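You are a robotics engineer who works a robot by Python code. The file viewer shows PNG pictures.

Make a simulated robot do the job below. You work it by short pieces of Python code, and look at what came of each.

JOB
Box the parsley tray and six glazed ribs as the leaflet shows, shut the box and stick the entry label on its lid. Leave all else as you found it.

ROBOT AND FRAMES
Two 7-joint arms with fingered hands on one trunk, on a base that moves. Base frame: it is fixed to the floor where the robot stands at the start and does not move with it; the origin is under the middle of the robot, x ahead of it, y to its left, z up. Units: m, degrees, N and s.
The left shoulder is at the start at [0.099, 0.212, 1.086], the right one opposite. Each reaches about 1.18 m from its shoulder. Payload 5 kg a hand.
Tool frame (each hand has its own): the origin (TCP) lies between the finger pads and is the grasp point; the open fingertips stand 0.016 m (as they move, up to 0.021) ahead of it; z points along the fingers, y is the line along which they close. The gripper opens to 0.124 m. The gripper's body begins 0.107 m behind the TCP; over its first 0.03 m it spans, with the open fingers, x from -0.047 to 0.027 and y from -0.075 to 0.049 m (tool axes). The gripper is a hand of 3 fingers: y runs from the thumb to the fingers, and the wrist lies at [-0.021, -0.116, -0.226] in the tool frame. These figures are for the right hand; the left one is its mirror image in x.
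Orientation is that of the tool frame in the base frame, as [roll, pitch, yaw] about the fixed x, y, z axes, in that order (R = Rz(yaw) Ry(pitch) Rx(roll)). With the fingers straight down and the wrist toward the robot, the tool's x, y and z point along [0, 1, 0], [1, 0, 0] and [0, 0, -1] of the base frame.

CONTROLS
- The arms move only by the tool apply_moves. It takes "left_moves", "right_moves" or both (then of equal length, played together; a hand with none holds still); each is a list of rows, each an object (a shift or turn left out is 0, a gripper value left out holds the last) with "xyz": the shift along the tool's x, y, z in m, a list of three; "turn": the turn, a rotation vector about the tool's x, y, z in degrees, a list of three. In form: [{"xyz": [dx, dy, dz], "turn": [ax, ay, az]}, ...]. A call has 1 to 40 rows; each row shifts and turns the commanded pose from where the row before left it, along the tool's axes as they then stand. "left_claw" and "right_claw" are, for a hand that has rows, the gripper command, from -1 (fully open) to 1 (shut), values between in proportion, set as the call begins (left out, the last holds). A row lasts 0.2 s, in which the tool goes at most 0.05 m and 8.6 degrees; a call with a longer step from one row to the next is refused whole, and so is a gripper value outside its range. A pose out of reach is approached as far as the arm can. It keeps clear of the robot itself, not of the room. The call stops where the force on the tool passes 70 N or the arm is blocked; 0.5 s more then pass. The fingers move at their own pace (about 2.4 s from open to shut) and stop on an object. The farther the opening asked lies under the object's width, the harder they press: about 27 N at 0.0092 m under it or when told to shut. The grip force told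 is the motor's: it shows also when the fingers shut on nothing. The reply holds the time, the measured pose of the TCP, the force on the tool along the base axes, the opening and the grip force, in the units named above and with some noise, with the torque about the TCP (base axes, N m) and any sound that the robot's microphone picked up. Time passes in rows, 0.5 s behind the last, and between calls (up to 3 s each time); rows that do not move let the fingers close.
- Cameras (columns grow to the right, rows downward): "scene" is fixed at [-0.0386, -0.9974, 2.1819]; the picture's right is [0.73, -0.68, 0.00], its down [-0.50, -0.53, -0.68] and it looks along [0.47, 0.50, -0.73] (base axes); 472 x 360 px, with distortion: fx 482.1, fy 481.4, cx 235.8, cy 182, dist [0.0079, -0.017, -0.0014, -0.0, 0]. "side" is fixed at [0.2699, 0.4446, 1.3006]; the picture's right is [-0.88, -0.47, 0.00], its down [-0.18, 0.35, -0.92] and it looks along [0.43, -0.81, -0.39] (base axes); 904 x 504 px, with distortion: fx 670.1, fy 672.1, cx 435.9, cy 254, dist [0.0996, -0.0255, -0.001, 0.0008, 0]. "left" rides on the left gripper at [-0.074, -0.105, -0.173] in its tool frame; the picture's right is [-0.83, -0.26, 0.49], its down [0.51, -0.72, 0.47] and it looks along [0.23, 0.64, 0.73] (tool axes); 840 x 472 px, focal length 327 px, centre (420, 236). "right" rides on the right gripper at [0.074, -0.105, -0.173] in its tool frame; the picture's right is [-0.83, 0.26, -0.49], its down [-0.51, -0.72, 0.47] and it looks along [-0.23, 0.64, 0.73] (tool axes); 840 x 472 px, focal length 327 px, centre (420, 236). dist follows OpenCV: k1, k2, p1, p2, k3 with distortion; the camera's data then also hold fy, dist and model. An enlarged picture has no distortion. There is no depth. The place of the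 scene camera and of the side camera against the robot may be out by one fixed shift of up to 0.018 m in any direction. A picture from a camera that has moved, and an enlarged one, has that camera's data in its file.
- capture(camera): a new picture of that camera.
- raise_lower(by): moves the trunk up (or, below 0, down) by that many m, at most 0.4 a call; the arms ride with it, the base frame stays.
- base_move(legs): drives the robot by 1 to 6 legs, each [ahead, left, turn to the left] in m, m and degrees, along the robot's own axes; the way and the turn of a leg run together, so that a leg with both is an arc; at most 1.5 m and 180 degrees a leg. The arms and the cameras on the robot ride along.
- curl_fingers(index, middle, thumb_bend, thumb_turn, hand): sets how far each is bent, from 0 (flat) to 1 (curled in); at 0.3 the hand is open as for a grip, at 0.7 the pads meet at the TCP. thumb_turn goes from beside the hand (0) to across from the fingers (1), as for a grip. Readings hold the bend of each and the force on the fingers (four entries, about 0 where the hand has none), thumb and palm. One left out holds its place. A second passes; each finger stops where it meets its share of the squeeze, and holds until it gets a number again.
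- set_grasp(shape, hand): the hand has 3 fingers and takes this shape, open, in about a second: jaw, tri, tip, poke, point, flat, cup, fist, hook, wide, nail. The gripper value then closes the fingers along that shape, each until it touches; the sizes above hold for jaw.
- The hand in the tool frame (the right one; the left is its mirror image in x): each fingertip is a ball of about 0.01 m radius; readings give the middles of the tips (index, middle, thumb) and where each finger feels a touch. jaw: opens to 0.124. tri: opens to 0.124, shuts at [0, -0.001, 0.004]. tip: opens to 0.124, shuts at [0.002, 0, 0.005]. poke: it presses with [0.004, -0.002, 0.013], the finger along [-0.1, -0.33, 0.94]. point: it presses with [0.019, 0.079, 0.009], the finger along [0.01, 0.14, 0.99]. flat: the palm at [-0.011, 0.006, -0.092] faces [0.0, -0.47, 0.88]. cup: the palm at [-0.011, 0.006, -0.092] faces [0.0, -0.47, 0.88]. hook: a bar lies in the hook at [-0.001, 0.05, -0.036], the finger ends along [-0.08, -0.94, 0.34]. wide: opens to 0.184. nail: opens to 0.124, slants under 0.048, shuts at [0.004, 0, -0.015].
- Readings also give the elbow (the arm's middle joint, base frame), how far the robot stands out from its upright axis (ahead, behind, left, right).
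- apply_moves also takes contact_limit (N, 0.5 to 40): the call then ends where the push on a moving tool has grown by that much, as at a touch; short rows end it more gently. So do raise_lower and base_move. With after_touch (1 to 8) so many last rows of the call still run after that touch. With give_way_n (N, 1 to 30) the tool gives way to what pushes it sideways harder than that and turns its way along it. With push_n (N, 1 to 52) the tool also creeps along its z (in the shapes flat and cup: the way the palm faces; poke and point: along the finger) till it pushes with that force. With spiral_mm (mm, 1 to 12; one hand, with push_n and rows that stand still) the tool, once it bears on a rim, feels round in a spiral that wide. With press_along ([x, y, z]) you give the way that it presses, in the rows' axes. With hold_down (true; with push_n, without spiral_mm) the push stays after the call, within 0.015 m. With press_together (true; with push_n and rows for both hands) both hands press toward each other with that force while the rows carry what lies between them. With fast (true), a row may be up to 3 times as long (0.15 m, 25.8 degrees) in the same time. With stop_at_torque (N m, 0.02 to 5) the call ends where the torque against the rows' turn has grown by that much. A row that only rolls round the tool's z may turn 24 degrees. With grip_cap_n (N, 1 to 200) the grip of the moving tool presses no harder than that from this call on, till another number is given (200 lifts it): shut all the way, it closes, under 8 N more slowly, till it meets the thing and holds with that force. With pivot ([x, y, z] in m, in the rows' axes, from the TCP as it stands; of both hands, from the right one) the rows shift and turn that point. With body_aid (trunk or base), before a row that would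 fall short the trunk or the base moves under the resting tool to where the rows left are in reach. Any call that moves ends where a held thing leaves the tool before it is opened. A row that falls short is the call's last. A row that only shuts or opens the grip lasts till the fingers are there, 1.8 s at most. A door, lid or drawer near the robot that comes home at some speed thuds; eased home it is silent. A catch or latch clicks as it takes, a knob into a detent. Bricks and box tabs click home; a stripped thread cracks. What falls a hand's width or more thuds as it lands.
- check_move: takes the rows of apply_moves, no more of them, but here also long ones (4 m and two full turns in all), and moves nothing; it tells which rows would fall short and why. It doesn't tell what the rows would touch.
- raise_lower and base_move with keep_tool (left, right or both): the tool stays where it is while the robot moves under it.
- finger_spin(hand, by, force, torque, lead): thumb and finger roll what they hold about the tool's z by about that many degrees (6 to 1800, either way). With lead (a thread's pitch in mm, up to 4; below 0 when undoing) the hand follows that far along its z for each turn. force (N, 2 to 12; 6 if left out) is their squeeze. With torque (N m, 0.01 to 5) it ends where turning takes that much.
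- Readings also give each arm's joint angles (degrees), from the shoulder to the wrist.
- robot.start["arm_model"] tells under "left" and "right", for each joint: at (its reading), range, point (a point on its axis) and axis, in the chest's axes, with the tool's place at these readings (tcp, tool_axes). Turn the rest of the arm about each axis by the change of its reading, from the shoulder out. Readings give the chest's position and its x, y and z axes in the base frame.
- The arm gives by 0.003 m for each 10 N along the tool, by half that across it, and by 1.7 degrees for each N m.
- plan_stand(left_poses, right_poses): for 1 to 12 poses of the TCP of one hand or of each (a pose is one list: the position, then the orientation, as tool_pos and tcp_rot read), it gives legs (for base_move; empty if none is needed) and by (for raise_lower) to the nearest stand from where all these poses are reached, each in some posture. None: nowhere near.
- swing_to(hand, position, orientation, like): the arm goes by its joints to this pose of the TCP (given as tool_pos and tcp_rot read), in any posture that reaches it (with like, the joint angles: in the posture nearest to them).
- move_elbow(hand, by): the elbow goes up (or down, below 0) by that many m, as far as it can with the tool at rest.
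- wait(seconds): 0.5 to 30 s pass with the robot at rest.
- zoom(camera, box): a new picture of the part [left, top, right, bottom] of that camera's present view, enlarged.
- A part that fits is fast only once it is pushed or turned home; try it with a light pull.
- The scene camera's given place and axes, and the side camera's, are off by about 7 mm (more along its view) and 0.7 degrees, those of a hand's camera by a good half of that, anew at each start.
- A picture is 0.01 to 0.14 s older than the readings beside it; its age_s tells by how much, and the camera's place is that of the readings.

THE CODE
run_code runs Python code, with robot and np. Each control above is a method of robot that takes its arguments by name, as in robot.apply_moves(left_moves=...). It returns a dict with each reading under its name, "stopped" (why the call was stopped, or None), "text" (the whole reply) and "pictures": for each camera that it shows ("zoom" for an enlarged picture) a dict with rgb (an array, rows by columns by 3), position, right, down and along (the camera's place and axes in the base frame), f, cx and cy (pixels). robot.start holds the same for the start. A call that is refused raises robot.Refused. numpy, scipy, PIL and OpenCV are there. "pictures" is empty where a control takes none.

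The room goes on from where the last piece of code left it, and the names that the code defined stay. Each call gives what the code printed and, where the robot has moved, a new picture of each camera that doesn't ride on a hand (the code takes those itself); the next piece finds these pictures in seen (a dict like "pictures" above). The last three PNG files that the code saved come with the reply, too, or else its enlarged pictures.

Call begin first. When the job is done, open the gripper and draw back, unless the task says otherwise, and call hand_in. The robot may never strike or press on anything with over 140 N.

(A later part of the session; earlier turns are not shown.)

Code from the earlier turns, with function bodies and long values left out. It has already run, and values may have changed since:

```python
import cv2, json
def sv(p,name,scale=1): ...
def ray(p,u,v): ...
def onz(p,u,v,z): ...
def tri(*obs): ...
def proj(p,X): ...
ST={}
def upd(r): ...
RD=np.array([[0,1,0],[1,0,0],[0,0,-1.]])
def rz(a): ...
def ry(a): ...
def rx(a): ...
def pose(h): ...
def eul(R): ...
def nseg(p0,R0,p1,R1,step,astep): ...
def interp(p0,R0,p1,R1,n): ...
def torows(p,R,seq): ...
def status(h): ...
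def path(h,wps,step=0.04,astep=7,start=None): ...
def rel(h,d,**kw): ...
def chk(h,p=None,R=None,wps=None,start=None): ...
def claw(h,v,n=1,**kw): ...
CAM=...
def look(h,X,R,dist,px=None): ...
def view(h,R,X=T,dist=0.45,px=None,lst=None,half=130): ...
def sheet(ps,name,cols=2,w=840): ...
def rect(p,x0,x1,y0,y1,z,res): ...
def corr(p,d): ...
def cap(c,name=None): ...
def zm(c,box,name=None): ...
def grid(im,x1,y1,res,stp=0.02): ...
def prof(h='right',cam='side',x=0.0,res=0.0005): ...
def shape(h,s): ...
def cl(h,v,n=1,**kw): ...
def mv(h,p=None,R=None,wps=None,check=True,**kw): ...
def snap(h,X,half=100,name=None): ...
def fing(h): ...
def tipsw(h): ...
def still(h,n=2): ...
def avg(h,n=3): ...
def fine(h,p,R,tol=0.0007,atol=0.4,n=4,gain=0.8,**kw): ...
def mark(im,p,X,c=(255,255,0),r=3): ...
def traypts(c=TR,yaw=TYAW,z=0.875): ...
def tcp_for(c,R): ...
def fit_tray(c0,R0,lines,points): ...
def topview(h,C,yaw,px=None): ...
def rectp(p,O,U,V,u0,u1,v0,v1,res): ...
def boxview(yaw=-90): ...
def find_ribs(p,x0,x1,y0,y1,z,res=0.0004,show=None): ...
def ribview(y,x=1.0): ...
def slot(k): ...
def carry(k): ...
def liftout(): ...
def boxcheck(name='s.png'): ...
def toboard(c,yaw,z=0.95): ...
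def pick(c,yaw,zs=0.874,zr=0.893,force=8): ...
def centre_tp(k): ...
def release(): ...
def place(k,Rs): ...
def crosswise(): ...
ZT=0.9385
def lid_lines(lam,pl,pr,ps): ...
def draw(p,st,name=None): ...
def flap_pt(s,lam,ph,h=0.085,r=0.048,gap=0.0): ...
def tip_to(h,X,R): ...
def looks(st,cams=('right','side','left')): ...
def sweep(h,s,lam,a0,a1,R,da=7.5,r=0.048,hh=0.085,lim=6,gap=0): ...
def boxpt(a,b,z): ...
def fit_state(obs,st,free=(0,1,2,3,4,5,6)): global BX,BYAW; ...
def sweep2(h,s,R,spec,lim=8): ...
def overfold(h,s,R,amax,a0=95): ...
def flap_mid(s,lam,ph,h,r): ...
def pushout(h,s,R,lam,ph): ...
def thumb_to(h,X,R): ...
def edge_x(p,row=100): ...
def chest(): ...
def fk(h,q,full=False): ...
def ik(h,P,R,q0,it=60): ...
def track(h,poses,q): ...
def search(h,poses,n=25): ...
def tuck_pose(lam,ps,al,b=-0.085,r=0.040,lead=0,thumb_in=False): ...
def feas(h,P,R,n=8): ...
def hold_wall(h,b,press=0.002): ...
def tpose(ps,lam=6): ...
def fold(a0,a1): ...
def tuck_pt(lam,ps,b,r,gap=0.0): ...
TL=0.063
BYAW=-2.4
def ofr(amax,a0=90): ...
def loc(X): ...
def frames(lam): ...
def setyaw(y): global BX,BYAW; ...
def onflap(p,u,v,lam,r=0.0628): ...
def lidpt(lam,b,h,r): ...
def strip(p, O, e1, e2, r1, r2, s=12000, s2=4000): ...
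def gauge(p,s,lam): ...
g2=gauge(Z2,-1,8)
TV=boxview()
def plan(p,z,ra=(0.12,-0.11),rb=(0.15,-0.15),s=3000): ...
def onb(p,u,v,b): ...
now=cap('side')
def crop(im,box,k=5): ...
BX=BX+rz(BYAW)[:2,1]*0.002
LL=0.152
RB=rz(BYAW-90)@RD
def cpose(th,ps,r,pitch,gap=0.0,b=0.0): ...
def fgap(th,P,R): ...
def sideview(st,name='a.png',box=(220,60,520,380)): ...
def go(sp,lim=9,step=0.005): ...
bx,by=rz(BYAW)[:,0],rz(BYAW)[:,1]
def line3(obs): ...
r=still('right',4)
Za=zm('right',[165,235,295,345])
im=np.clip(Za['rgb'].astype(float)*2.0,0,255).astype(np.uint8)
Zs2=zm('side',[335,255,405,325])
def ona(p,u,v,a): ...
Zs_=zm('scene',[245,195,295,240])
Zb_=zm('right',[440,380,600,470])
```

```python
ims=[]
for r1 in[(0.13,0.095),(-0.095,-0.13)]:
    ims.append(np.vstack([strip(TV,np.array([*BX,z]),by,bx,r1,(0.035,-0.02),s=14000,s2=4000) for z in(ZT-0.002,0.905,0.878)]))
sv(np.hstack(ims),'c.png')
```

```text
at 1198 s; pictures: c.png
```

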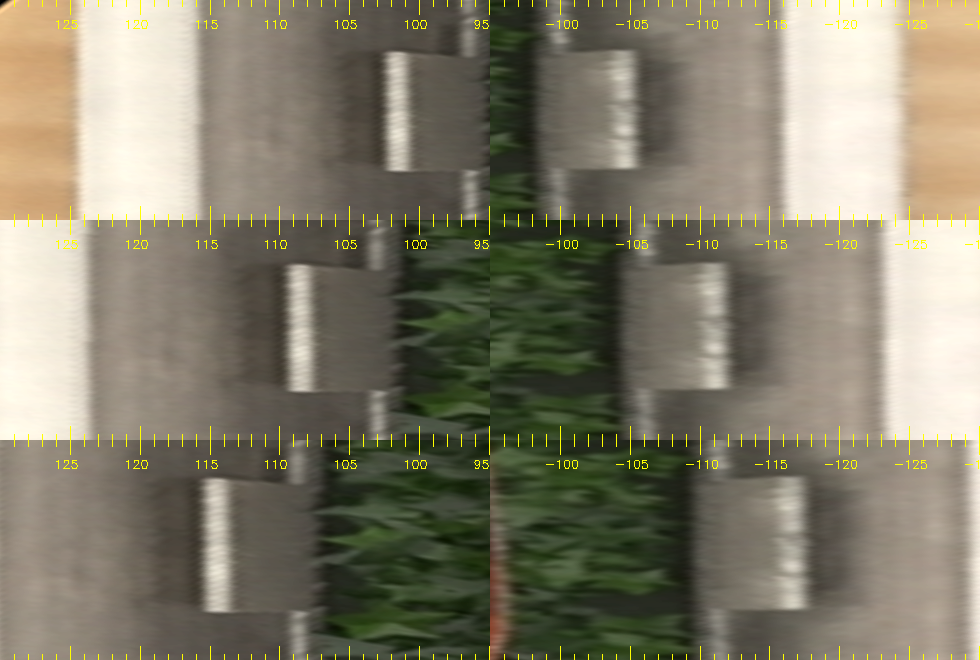

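```python
H,u,n,_=frames(-67)
for i in range(9):
    r=rel('right',n*0.0012,step=0.0012,hold=3,quiet=True)
    F=np.array(r['right_mean force']);ff=ST['right_finger forces']
    print(i,loc(tipsw('right')[1]),loc(tipsw('right')[2]),F,ff[:2],ff[4],r.get('left_mean force'),[l for l in r['text'].split('\n') if 'sound' in l or 'hear' in l])
    if -F@n>11 or loc(tipsw('right')[2])[2]<0.0125:break
S_=sideview((-69,87,86.5,98),box=(300,190,500,330));R_=zm('right',[150,230,520,440],'b.png')
```

```text
0 [-0.0099 -0.0177  0.049 ] [-0.0715 -0.0003  0.0182] [-2.07 -1.28  5.55] [1.0, 3.3] 3.4 [2.25, 0.05, 0.08] []
1 [-0.0096 -0.0175  0.0493] [-0.0709 -0.0001  0.0176] [-2.13 -1.37  5.92] [0.8, 4.3] 2.6 [2.47, 0.54, 0.21] []
2 [-0.0125 -0.0147  0.0501] [-0.0729 -0.0001  0.0179] [-0.86 -1.3   8.22] [1.5, 5.0] 3.0 [1.68, 0.27, 0.44] []
3 [-0.0133 -0.0154  0.0515] [-0.0741  0.0008  0.0184] [ 0.37 -1.37 10.7 ] [2.5, 7.1] 2.6 [1.57, 0.26, 0.2] []
4 [-0.0113 -0.0155  0.0509] [-0.0723  0.0017  0.0177] [ 1.16 -0.74 11.82] [1.5, 9.2] 3.2 [1.14, -0.21, 0.18] []
at 1204 s; pictures: scene, side, a.png, b.png
```

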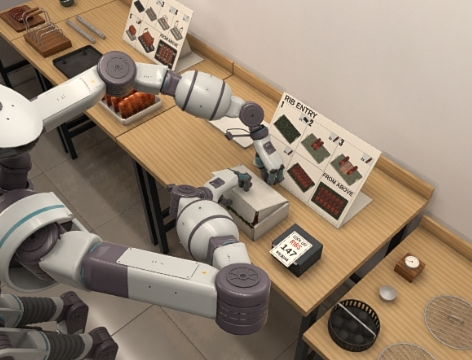

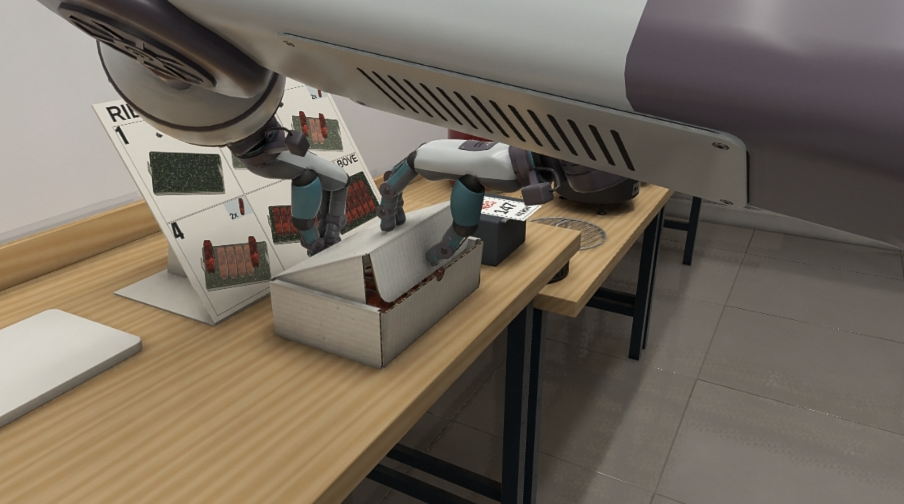

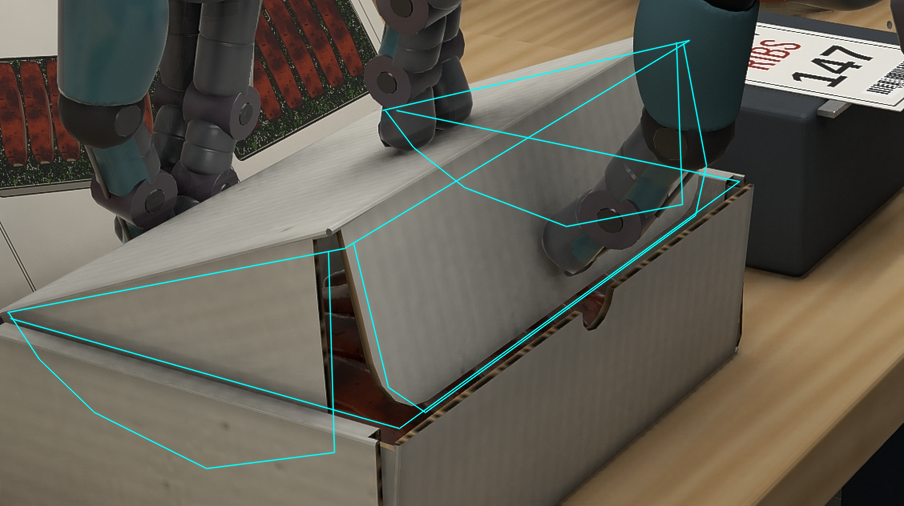

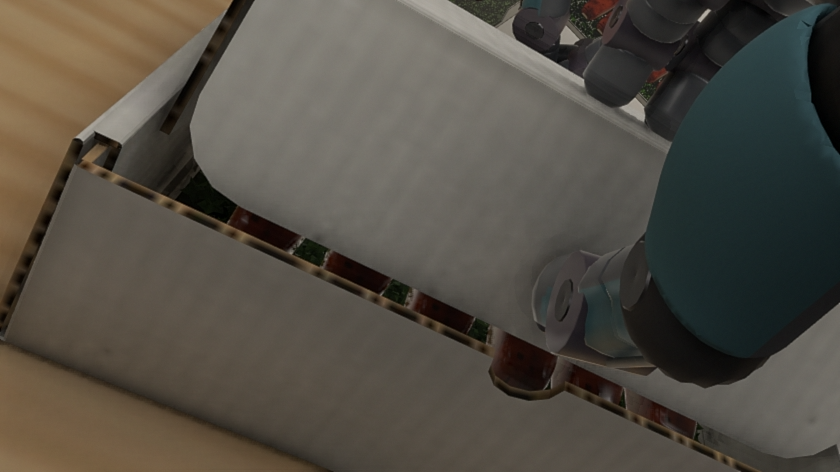

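```python
r=mv('right',wps=[cpose(*s_) for s_ in[(24,105,0.038,-25),(28,102,0.038,-21),(34,95,0.039,-15),(42,86,0.04,-8),(50,76,0.042,-2)]],step=0.005,astep=2.5,hold=1)
if r['stopped']:
    r=mv('right',wps=[cpose(*s_) for s_ in[(34,95,0.039,-15),(42,86,0.04,-8),(50,76,0.042,-2)]],step=0.005,astep=2.5,hold=1)
fing('right')
r=rel('left',bx*0.02,step=0.006,hold=1)
r=rel('right',[0.0,0,0.07],step=0.008,hold=2);fing('right')
S_=sideview((-40,87,86.5,68));R_=cap('right');sv(draw(R_,(-40,87,86.5,68)),'b.png')
```

```text
right pos [0.6872, -0.2306, 1.0477] rot [178.5, -0.1, 88.0] F [0.2, 0.1, -0.3] T [-0.03, 0.02, -0.01] w 0.0485 g 0.1 ff [0.1, 0.0, 0.0, 0.0, 0.1, 0.1] stop: None
jaw 0.0485 [[0.007, 0.0339, 0.0057], [-0.0159, 0.0349, 0.0046], [0.0009, -0.0342, 0.0028]] [0.54, 0.54, 0.54, 1.0] [0.1, 0.0, 0.0, 0.0, 0.1, 0.1]
left pos [0.8337, -0.2352, 0.9211] rot [179.9, -0.2, -1.8] F [-0.8, -0.1, 0.1] T [0.02, -0.03, -0.01] w 0.0001 g 26.9 ff [0.0, 0.0, 0.1, 0.0, 0.0, 0.1] stop: None
right pos [0.6858, -0.2311, 1.116] rot [178.5, -0.1, 88.0] F [-0.5, -0.5, 0.8] T [-0.04, 0.0, -0.02] w 0.0485 g 0.0 ff [0.0, 0.1, 0.0, 0.0, 0.1, 0.0] stop: None
jaw 0.0485 [[0.007, 0.0339, 0.0057], [-0.0159, 0.0349, 0.0046], [0.0009, -0.0342, 0.0028]] [0.54, 0.54, 0.54, 1.0] [0.0, 0.1, 0.0, 0.0, 0.1, 0.0]
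at 1212 s; pictures: scene, side, a.png, b.png
```

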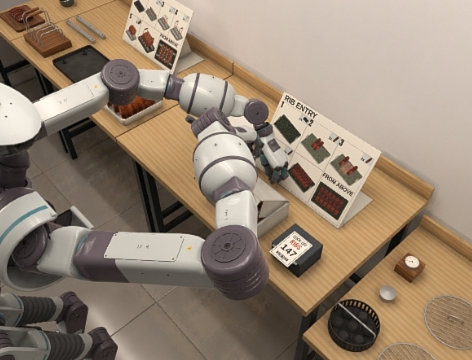

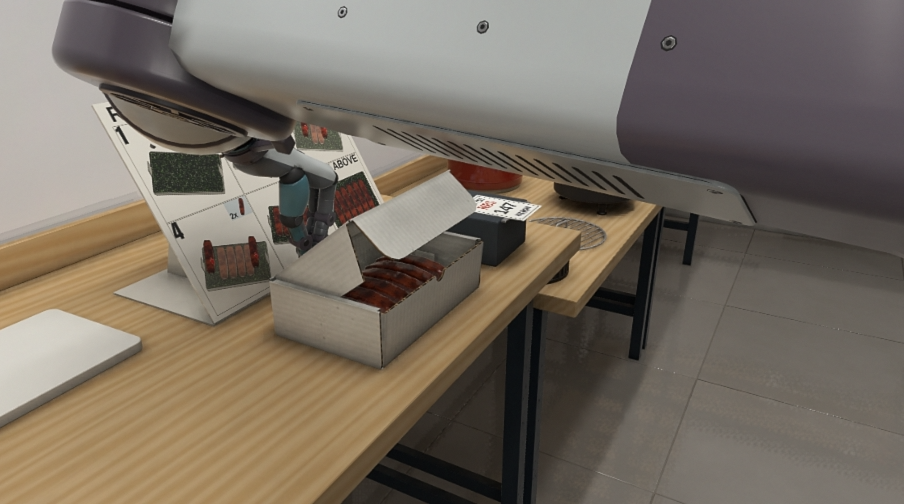

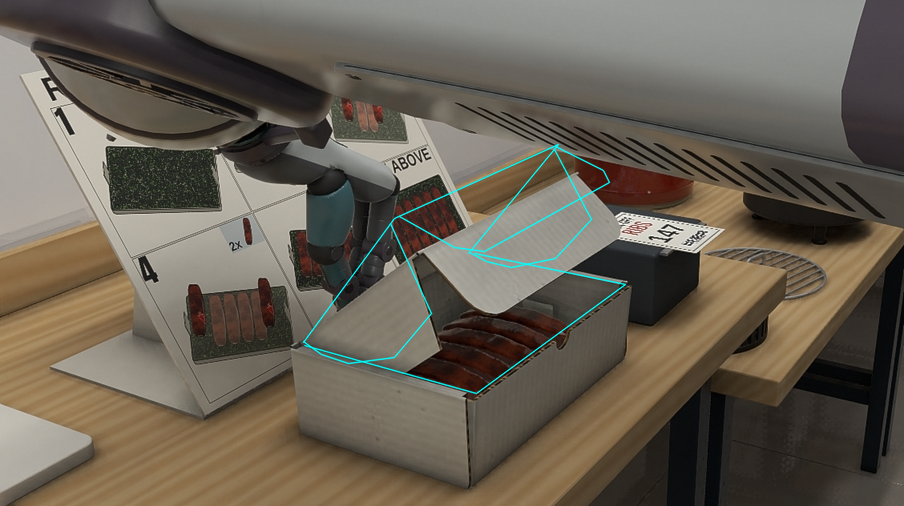

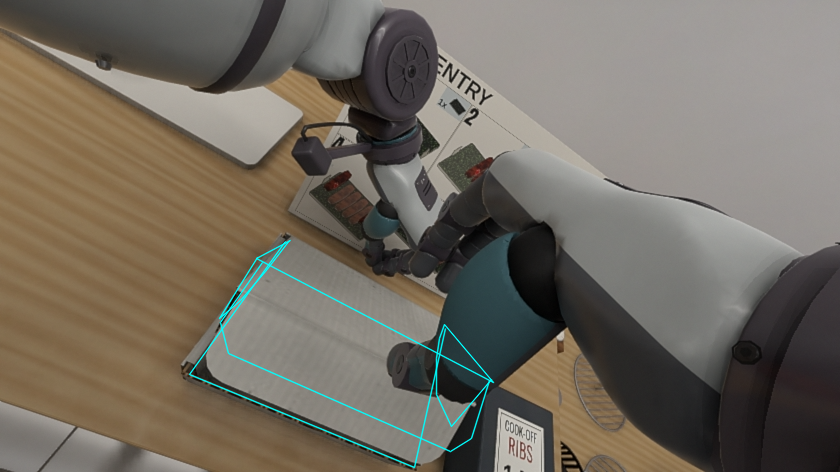

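```python
mv('left',wps=[(boxpt(0.125,0.20,0.93),RB),([0.83,0.0,1.08],RB)],step=0.025,quiet=True)
R0=rz(BYAW)@RD
def campose(h,C,R):return np.array(C)-R@CAM[h][0],R
P,R=campose('right',boxpt(-0.315,-0.113,ZT+0.135),R0);print(P)
mv('right',wps=[([0.50,P[1]+0.03,1.08],R0)],step=0.03,claw=1,quiet=True)
mv('right',P,R,step=0.02,hold=2)
def sight(h,s,half=32):
    z=snap(h,boxpt(-0.007,s*0.112,ZT-0.02),half);c=loc(z['position']);print('cam',c)
    ez=np.array([0,0,1.]);r1=(-0.095,-0.13) if s<0 else (0.13,0.095)
    im=strip(z,boxpt(-0.007,0,ZT),rz(BYAW)[:,1],ez,r1,(0.015,-0.05),s=14000,s2=9000)
    return z,np.clip(im.astype(float)*1.4,0,255).astype(np.uint8)
Zr1,g1=sight('right',-1)
rel('right',by*0.226,step=0.025,hold=3,quiet=True)
Zl1,g2=sight('right',1)
sv(np.hstack([g2,g1]),'c.png');sheet([Zl1,Zr1],'b.png',cols=1)
```

```text
[ 0.4912 -0.4103  0.9005]
right pos [0.4886, -0.4101, 0.9006] rot [-179.7, 0.0, 87.3] F [0.4, 0.2, 0.1] T [0.02, 0.0, 0.02] w 0.0 g 27.0 ff [0.0, 0.0, 0.0, 0.1, 0.0, 0.0] stop: None
cam [-0.314  -0.1098  0.1447]
right hand would fall short: row 1, 2, 3 (row 1: joint 4 at its end (1 is at the shoulder); short by 0.024 m and 0.0 degrees; the last pose is in reach with the trunk moved by 0.1 m; with body_aid the robot looks for a place from which the rows are in reach)
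right fingertips at the last pose, as now bent (base frame): [[0.501, -0.172, 0.898], [0.497, -0.2, 0.899], [0.493, -0.184, 0.9]]
Traceback (most recent call last):
  File "code166", line 13, in <module>
    rel('right',by*0.226,step=0.025,hold=3,quiet=True)
    ~~~^^^^^^^^^^^^^^^^^^^^^^^^^^^^^^^^^^^^^^^^^^^^^^^
  File "code5", line 42, in rel
    def rel(h,d,**kw):return mv(h,pose(h)[0]+np.array(d),**kw)
                             ~~^^^^^^^^^^^^^^^^^^^^^^^^^^^^^^^
  File "code18", line 7, in mv
    print(c['text']);raise RuntimeError('out of reach')
                     ^^^^^^^^^^^^^^^^^^^^^^^^^^^^^^^^^^
RuntimeError: out of reach
at 1221 s; pictures: scene, side, 1395_zoom.png
```

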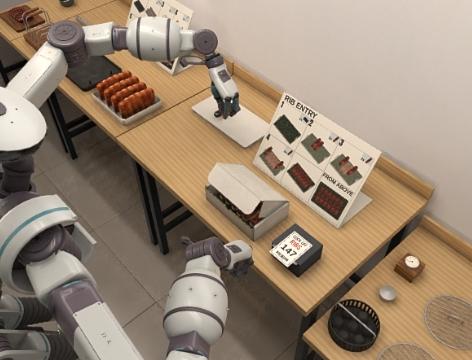

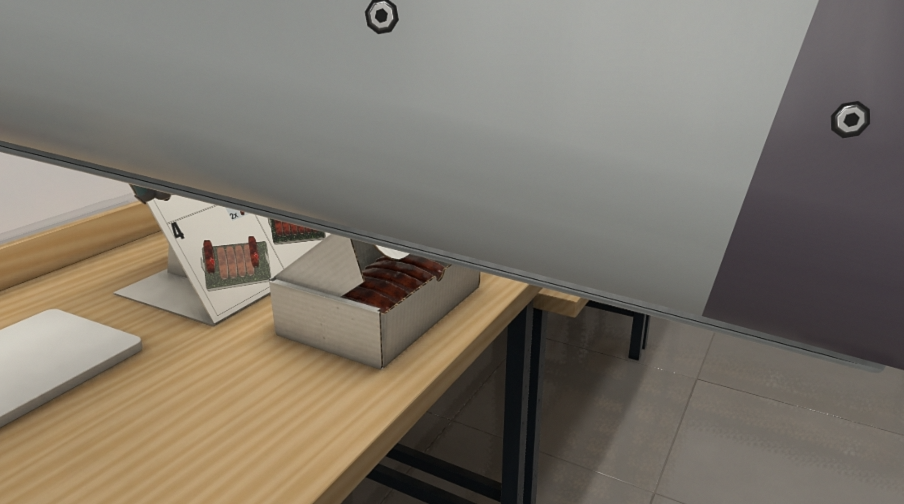

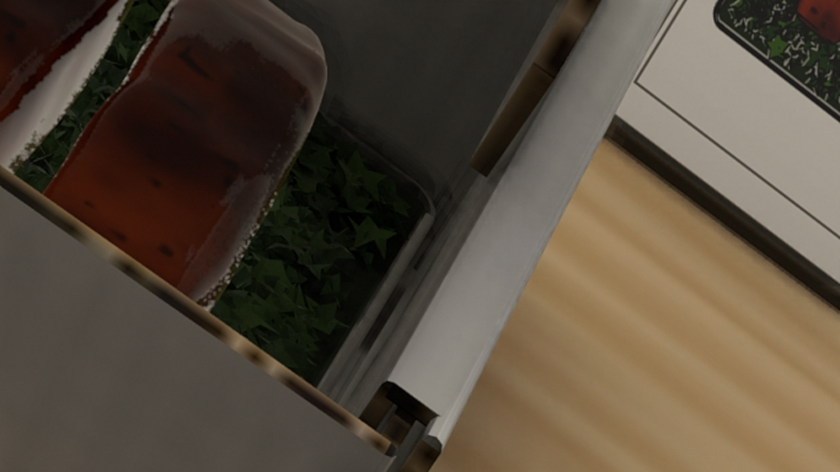

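```python
R1=rz(BYAW)@ry(-12)@RD
P,R=campose('right',boxpt(-0.29,0.112,ZT+0.135),R1);print(P)
c=robot.check_move(right_moves=path('right',[(P,R)],0.1,20));print(c['text'][:300])
sv(g1,'c.png')
P,R=campose('left',boxpt(-0.315,0.110,ZT+0.135),R0);print(P)
c=robot.check_move(left_moves=path('left',[([0.62,0.0,1.08],R0),([0.50,P[1],1.05],R0),(P,R)],0.1,20));print(c['text'][:300])
```

```text
[ 0.5585 -0.1877  0.9261]
right hand would fall short: row 1, 2, 3 (row 1: joint 4 at its end (1 is at the shoulder); short by 0.016 m and 1.0 degrees; the last pose is in reach with the trunk moved by 0.05 m; with body_aid the robot looks for a place from which the rows are in reach)
right fingertips at the last pose, as no
[ 0.5054 -0.0396  0.9005]
every row is in reach
left fingertips at the last pose, as now bent (base frame): [[0.511, -0.047, 0.898], [0.507, -0.027, 0.899], [0.499, -0.04, 0.9]]
at 1221 s; pictures: scene, side, c.png
```

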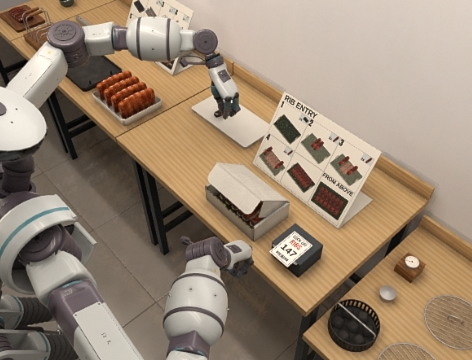

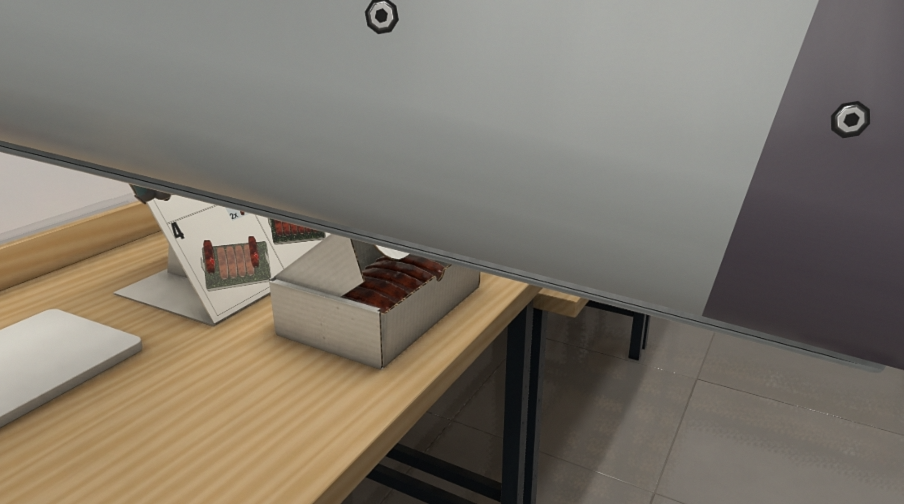

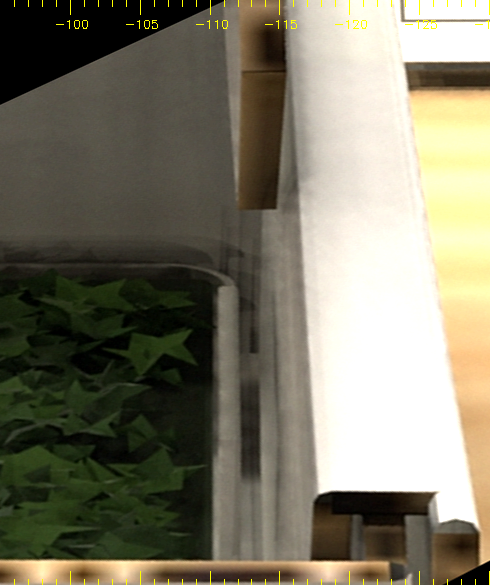

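```python
mv('right',[0.52,-0.40,1.05],R0,step=0.03,quiet=True)
shape('left','poke');fing('left')
RP=rz(BYAW-90)@ry(-40)@RD
X=boxpt(-0.055,0.1225,ZT+0.010)
w=[(tip_to('left',X+[0.02,0.07,0.09],RP),RP),(tip_to('left',X+[0,0.004,0.018],RP),RP)]
mv('left',wps=w,step=0.02,hold=1)
fine('left',tip_to('left',X+[0,0,0.012],RP),RP,tol=0.0008,n=3)
print(loc(tipsw('left')[0]),ST['left_elbow'])
shape('right','point');upd(robot.curl_fingers(hand='right',index=0));upd(robot.curl_fingers(hand='right',index=0))
L_=cap('left');sv(draw(L_,(-51,87,86.5,76)),'a.png');R_=cap('right');sv(draw(R_,(-51,87,86.5,76)),'b.png')
```

```text
poke 0.0001 [[-0.0044, 0.007, 0.0062], [0.0122, -0.0045, -0.0511], [-0.0184, 0.0, -0.0428]] [0.67, 0.9, 1.0, 0.89] [0.0, 0.0, 0.0, 0.1, 0.0, 0.1]
left pos [0.6612, -0.0956, 0.9676] rot [139.9, 0.2, -2.3] F [-0.2, -0.5, -0.7] T [-0.03, 0.02, 0.02] w 0.0001 g 0.2 ff [0.0, 0.1, 0.1, 0.0, 0.0, 0.0] stop: None
fine err mm [-0.0304 -0.1026 -0.5151] deg 0.46 F [-0.8, 2.4, 1.2]
[-0.055   0.1224  0.0215] [0.4307, 0.4858, 1.0696]
at 1234 s; pictures: scene, side, a.png, b.png
```

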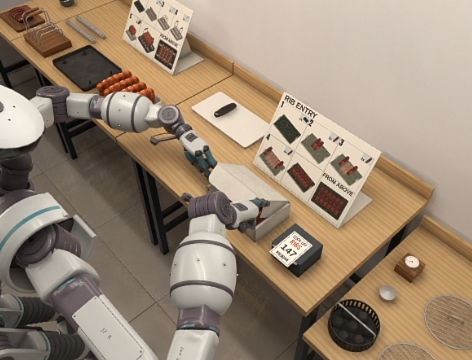

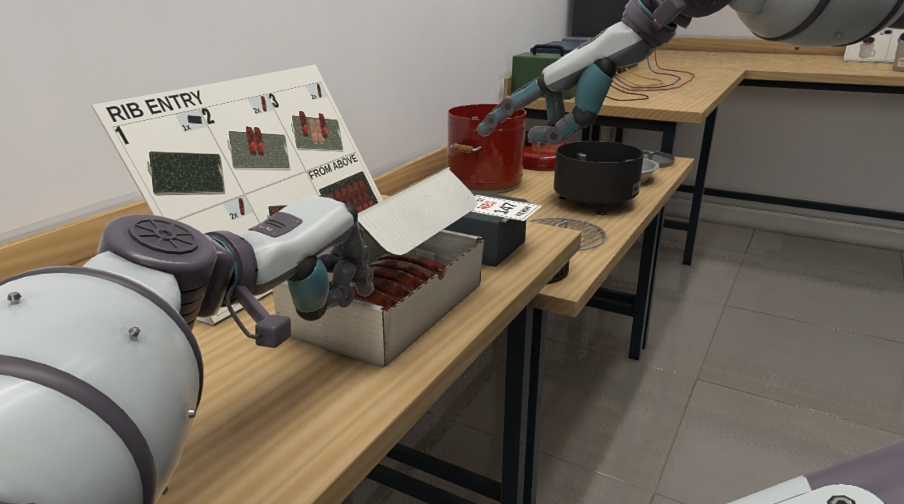

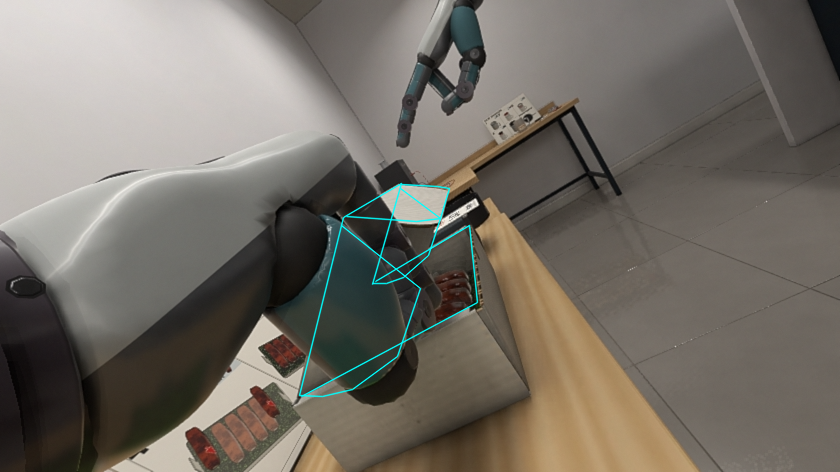

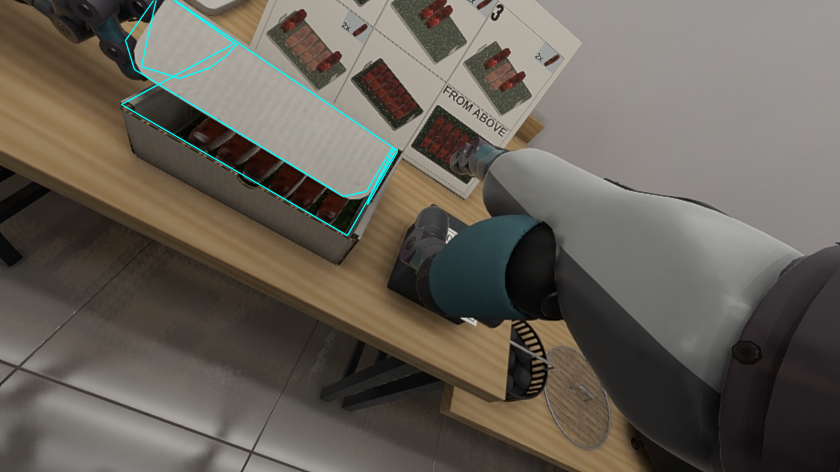

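```python
r=still('left',3);print(r.get('left_touch'),r.get('left_mean force'));fing('left')
if r.get('left_touch'):
    p_,R=pose('left');print([loc(p_+R@np.array(t)) for t in r['left_touch'] if t])
Za=zm('right',[60,0,260,130],'a.png')
r=rel('left',by*0.018,step=0.006,hold=2)
Zb=zm('right',[60,0,260,130],'b.png');S_=sideview((-51,87,86.5,76),'c.png',box=(300,160,500,370))
```

```text
[None, [0.02, 0.0487, -0.0293], None] [-0.37, 1.35, 0.53]
poke 0.0001 [[-0.0038, 0.0024, 0.0036], [0.0129, -0.0042, -0.057], [-0.0094, -0.0044, -0.0501]] [0.71, 0.93, 1.0, 1.0] [0.1, 0.5, 0.0, 0.0, 0.1, 0.0]
[array([-0.031 ,  0.1078,  0.0761])]
left pos [0.6611, -0.0884, 0.9602] rot [140.3, 0.2, -2.1] F [-0.5, -0.1, 0.1] T [0.03, 0.0, -0.02] w 0.0001 g 0.0 ff [0.0, 0.0, 0.0, 0.1, 0.1, 0.0] stop: None
at 1236 s; pictures: scene, side, a.png, b.png, c.png
```

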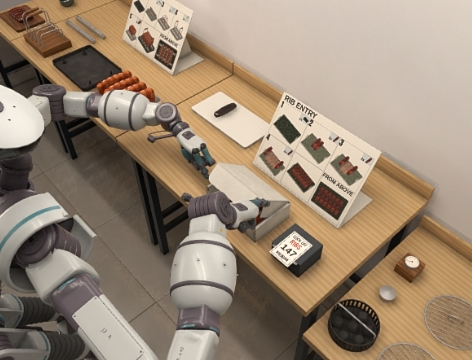

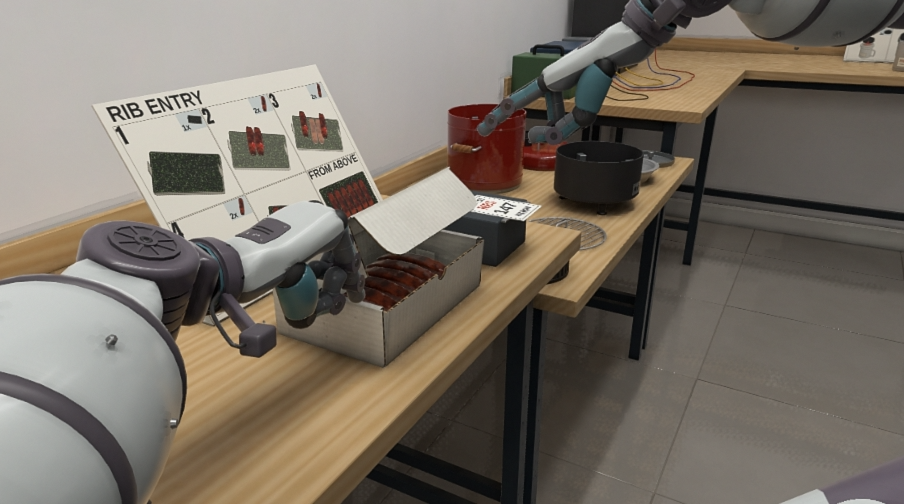

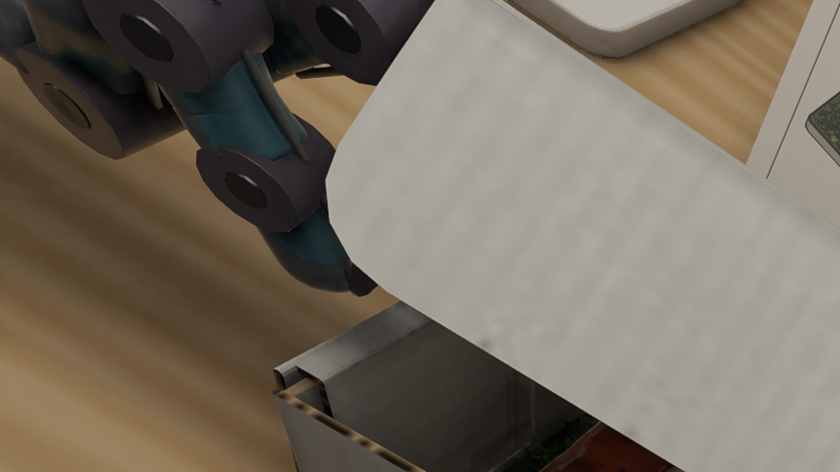

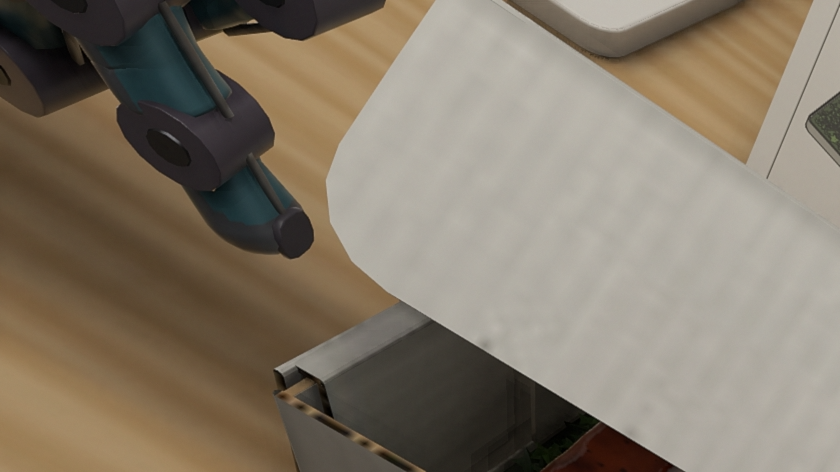

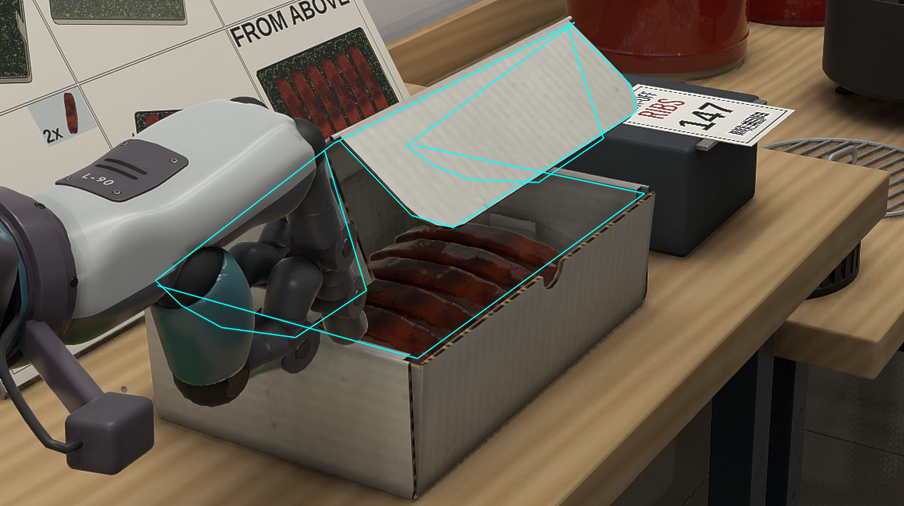

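```python
RP=rz(BYAW-90)@ry(-20)@RD
mv('left',pose('left')[0]+[0,0.11,0.02],RP,step=0.02,quiet=True)
shape('left','point');still('left',4);fing('left')
Zs_=zm('side',[255,200,505,375],'a.png');Zr_=zm('right',[100,60,400,280],'b.png');L_=snap('left',boxpt(-0.03,0.12,ZT),110,'c.png')
```

```text
point 0.0001 [[-0.0179, 0.0781, -0.0009], [0.0138, -0.0095, -0.0697], [-0.0233, 0.0372, -0.033]] [0.28, 1.0, 0.99, 0.86] [0.0, 0.1, 0.0, 0.1, 0.0, 0.0]
at 1240 s; pictures: scene, side, a.png, b.png, c.png
```

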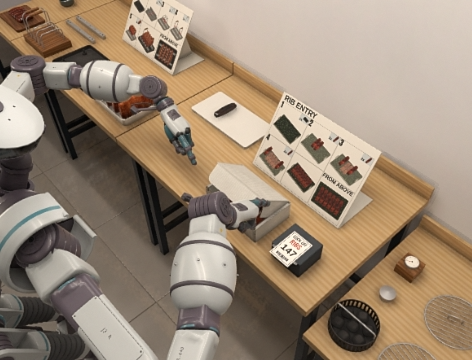

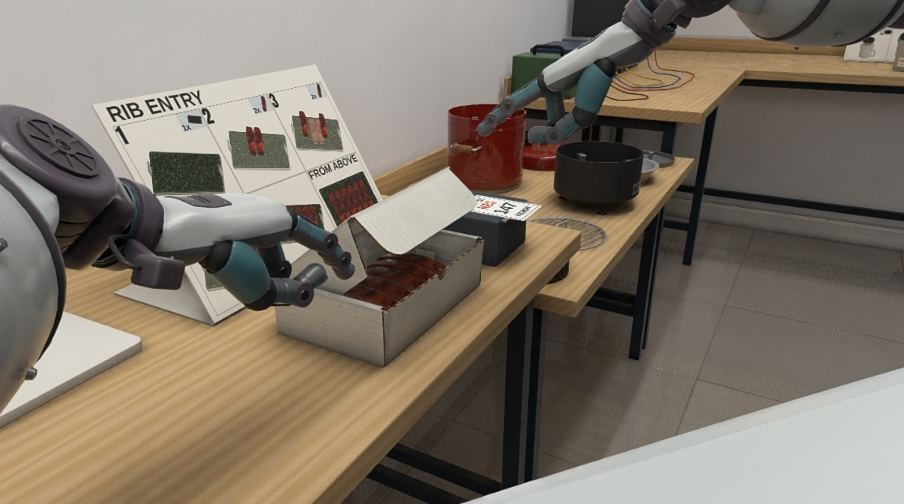

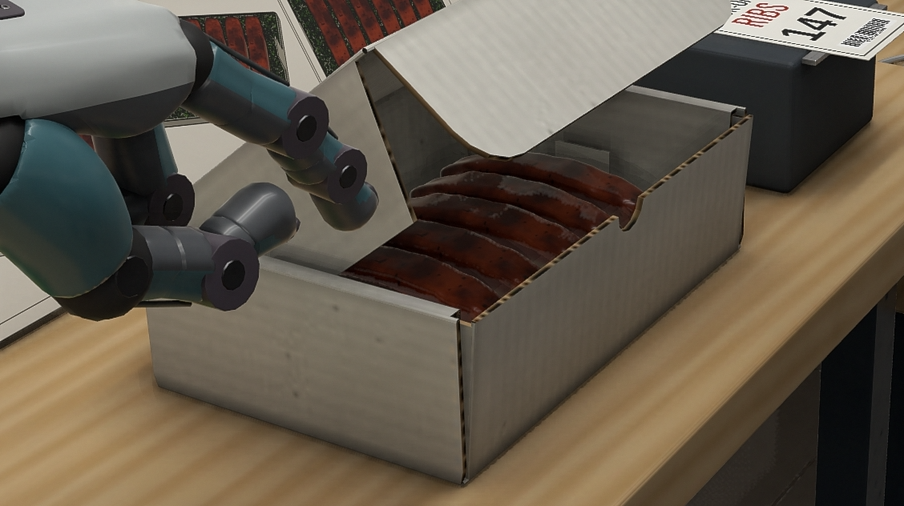

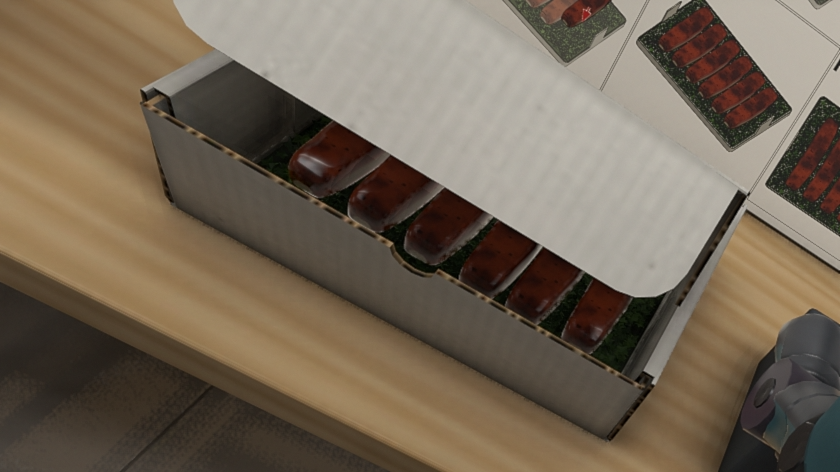

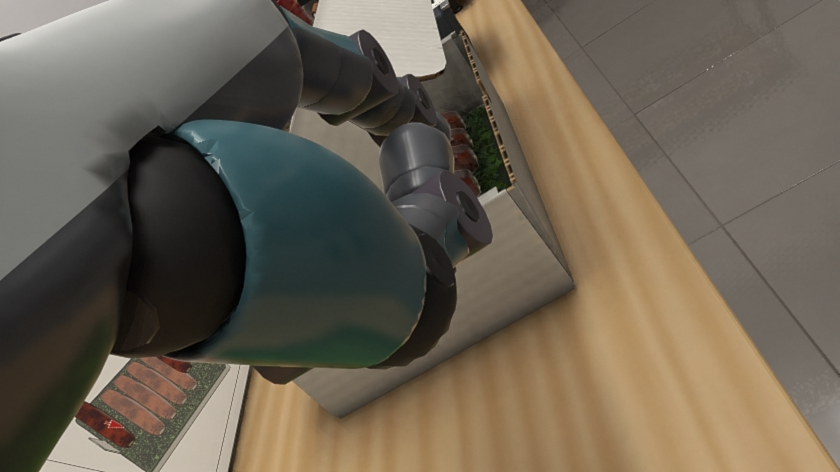

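```python
for n,p,uv in[('S fl',Zs_,(465,484)),('S bl',Zs_,(158,385)),('S fr',Zs_,(742,245)),('R fl',Zr_,(172,202)),('R fr',Zr_,(611,438)),('L fl',L_,(574,288)),('L bl',L_,(342,417))]:
    print(n,loc(onz(p,*uv,0.865)))
for n,p,uv in[('S wall outer top front',Zs_,(455,320)),('S inner',Zs_,(461,310)),('R inner',Zr_,(170,98)),('R outer',Zr_,(142,92)),('R right inner',Zr_,(643,373)),('L outer',L_,(508,191)),('L inner',L_,(497,188))]:
    print(n,loc(onz(p,*uv,ZT-0.002)))
print('old side', [loc(onz(now,u,v,0.865)) for u,v in[(382,365.5),(275,333),(479,288)]], 'new',[loc(onz(cap('side'),u,v,0.865)) for u,v in[(384,365),(279,333),(481,287)]])
```

```text
S fl [-0.0788  0.1211 -0.0735]
S bl [ 0.0804  0.1225 -0.0735]
S fr [-0.0767 -0.1268 -0.0735]
R fl [-0.0751  0.1167 -0.0735]
R fr [-0.0717 -0.1289 -0.0735]
L fl [-0.0773  0.1235 -0.0735]
L bl [ 0.0769  0.1242 -0.0735]
S wall outer top front [-0.0757  0.119  -0.002 ]
S inner [-0.0731  0.1111 -0.002 ]
R inner [-0.0722  0.1101 -0.002 ]
R outer [-0.0768  0.1178 -0.002 ]
R right inner [-0.0716 -0.1217 -0.002 ]
L outer [-0.0795  0.1227 -0.002 ]
L inner [-0.0746  0.1148 -0.002 ]
old side [array([-0.0739,  0.1198, -0.0735]), array([ 0.0847,  0.1243, -0.0735]), array([-0.0802, -0.1158, -0.0735])] new [array([-0.0753,  0.1178, -0.0735]), array([ 0.0803,  0.1219, -0.0735]), array([-0.0812, -0.1201, -0.0735])]
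at 1240 s; pictures: none, as the robot has not moved
```

```python
BX=BX+(bx*-0.002+by*-0.003)[:2]
X=boxpt(-0.056,0.1215,ZT+0.010)
mv('left',tip_to('left',X+[0,0.015,0.008],RP),RP,step=0.015,hold=1,quiet=True)
r=mv('left',tip_to('left',X+[0,0,0.003],RP),RP,step=0.004,hold=2,contact_limit=2);print(loc(tipsw('left')[0]),r.get('left_touch'))
Zs_=zm('side',[320,250,420,330],'a.png');Zr_=zm('right',[85,50,205,135],'b.png')
```

```text
left pos [0.676, -0.0396, 0.9251] rot [160.2, 0.2, -2.1] F [-0.2, -0.1, 0.2] T [-0.01, 0.01, 0.02] w 0.0001 g 0.1 ff [0.1, 0.0, 0.0, 0.0, 0.0, 0.0] stop: None
[-0.0564  0.1203  0.0124] None
at 1243 s; pictures: scene, side, a.png, b.png
```

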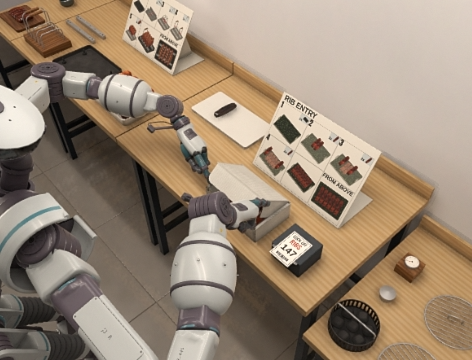

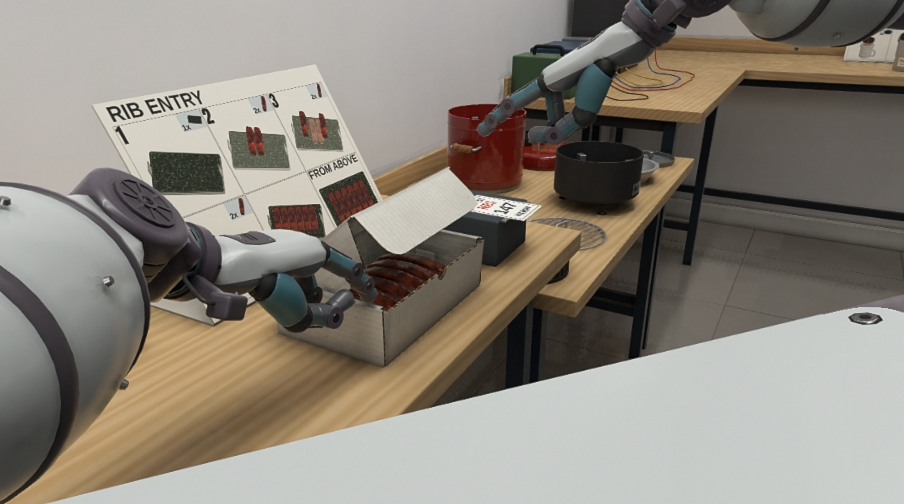

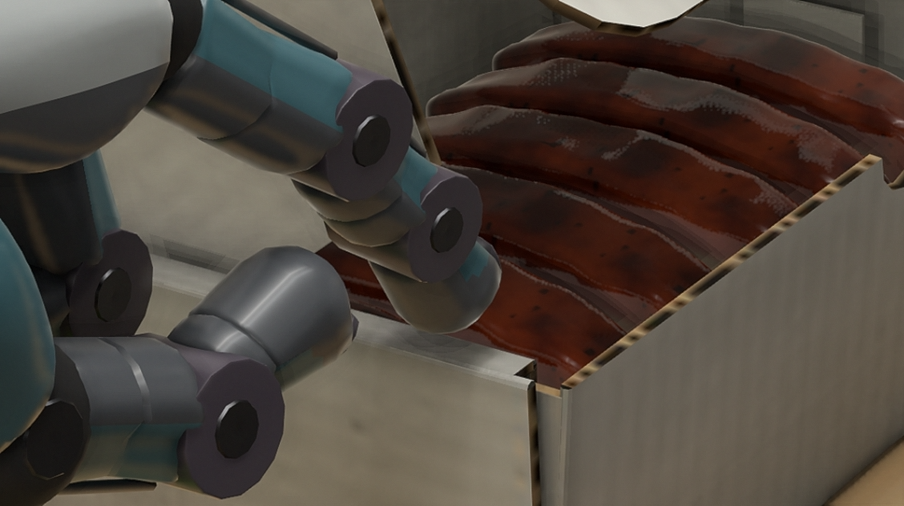

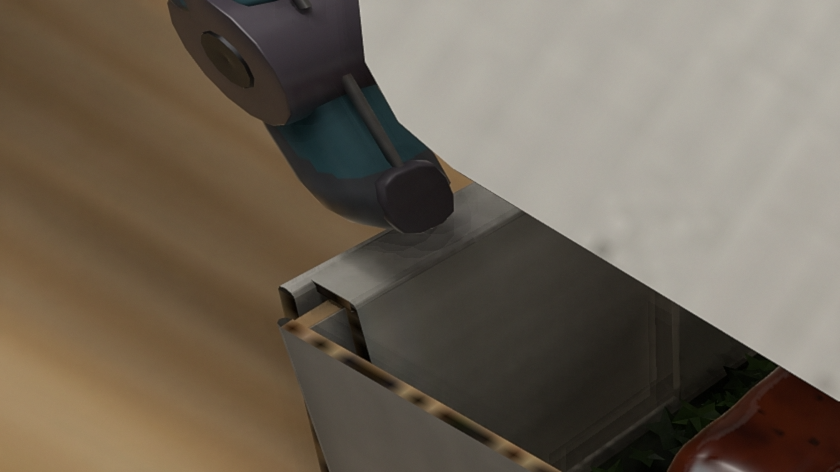

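```python
r=rel('left',[0,0,-0.014],step=0.002,contact_limit=6,hold=0);r=still('left',3);print(r.get('left_touch'),r.get('left_mean force'),loc(tipsw('left')[0]));fing('left')
def tuck_tip(th,ps,b):
    H,u,n,by=frames(th-90);a=np.radians(ps);return H+u*LL+(np.cos(a)*u+np.sin(a)*n)*TL+by*b
def lift_pose(th,ps=75,gap=0.0,b=0.02):
    bx=rz(BYAW)[:,0];ez=np.array([0,0,1.]);al=(bx-ez)/2**.5;nb=(bx+ez)/2**.5
    return tip_to('right',tuck_tip(th,ps,b)+al*0.018-nb*(0.012+gap),R0),R0
fing('right')
P,R=lift_pose(39,76,0.012);print(P,loc(P))
mv('right',wps=[([0.49,P[1]-0.05,1.02],R0),(P-bx*0.035,R0)],step=0.025,quiet=True)
r=mv('right',P,R,step=0.008,contact_limit=2,hold=2);print(loc(tipsw('right')[0]),ST['right_joint angles'])
S_=sideview((-51,87,86.5,76),'a.png',box=(300,140,560,370));status('left')
```

```text
left pos [0.6767, -0.0387, 0.915] rot [159.7, 0.3, -2.0] F [-0.1, -0.7, 2.4] T [-0.18, 0.08, 0.04] w 0.119 g 0.1 ff [2.9, 0.1, 0.1, 0.0, 0.0, 0.0] stop: stopped in row 7 (left hand): the force on the tool changed by as much as was asked; the commanded pose now lies on the row's line, as far along as the tool got
[[-0.0185, 0.076, 0.0085], None, None] [0.38, -0.48, 3.83] [-0.0568  0.1223  0.0056]
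point 0.0002 [[-0.0188, 0.0772, -0.0004], [0.0138, -0.0095, -0.0697], [-0.0233, 0.0372, -0.033]] [0.28, 1.0, 0.99, 0.86] [4.0, 0.0, 0.0, 0.0, 0.0, 0.0]
fingers 0.0638 [[0.0162, 0.1182, -0.0305], [-0.0143, -0.0088, -0.0704], [0.0237, 0.0402, -0.0332]] [0.0, 1.0, 1.0, 0.86] [0.1, 0.0, 0.0, 0.0, 0.1, 0.0]
[ 0.499  -0.2227  0.936 ] [-0.2074  0.0038 -0.0025]
right hand would fall short: row 1, 2, 3, 4 (row 1: joint 4 at its end (1 is at the shoulder); short by 0.01 m and 0.0 degrees; the last pose is in reach with the trunk moved by 0.1 m; with body_aid the robot looks for a place from which the rows are in reach)
right fingertips at the last pose, as now bent (base frame): [[0.582, -0.211, 0.965], [0.454, -0.236, 1.005], [0.505, -0.2, 0.968]]
Traceback (most recent call last):
  File "code173", line 9, in <module>
    mv('right',wps=[([0.49,P[1]-0.05,1.02],R0),(P-bx*0.035,R0)],step=0.025,quiet=True)
    ~~^^^^^^^^^^^^^^^^^^^^^^^^^^^^^^^^^^^^^^^^^^^^^^^^^^^^^^^^^^^^^^^^^^^^^^^^^^^^^^^^
  File "code18", line 7, in mv
    print(c['text']);raise RuntimeError('out of reach')
                     ^^^^^^^^^^^^^^^^^^^^^^^^^^^^^^^^^^
RuntimeError: out of reach
at 1246 s; pictures: scene, side
```

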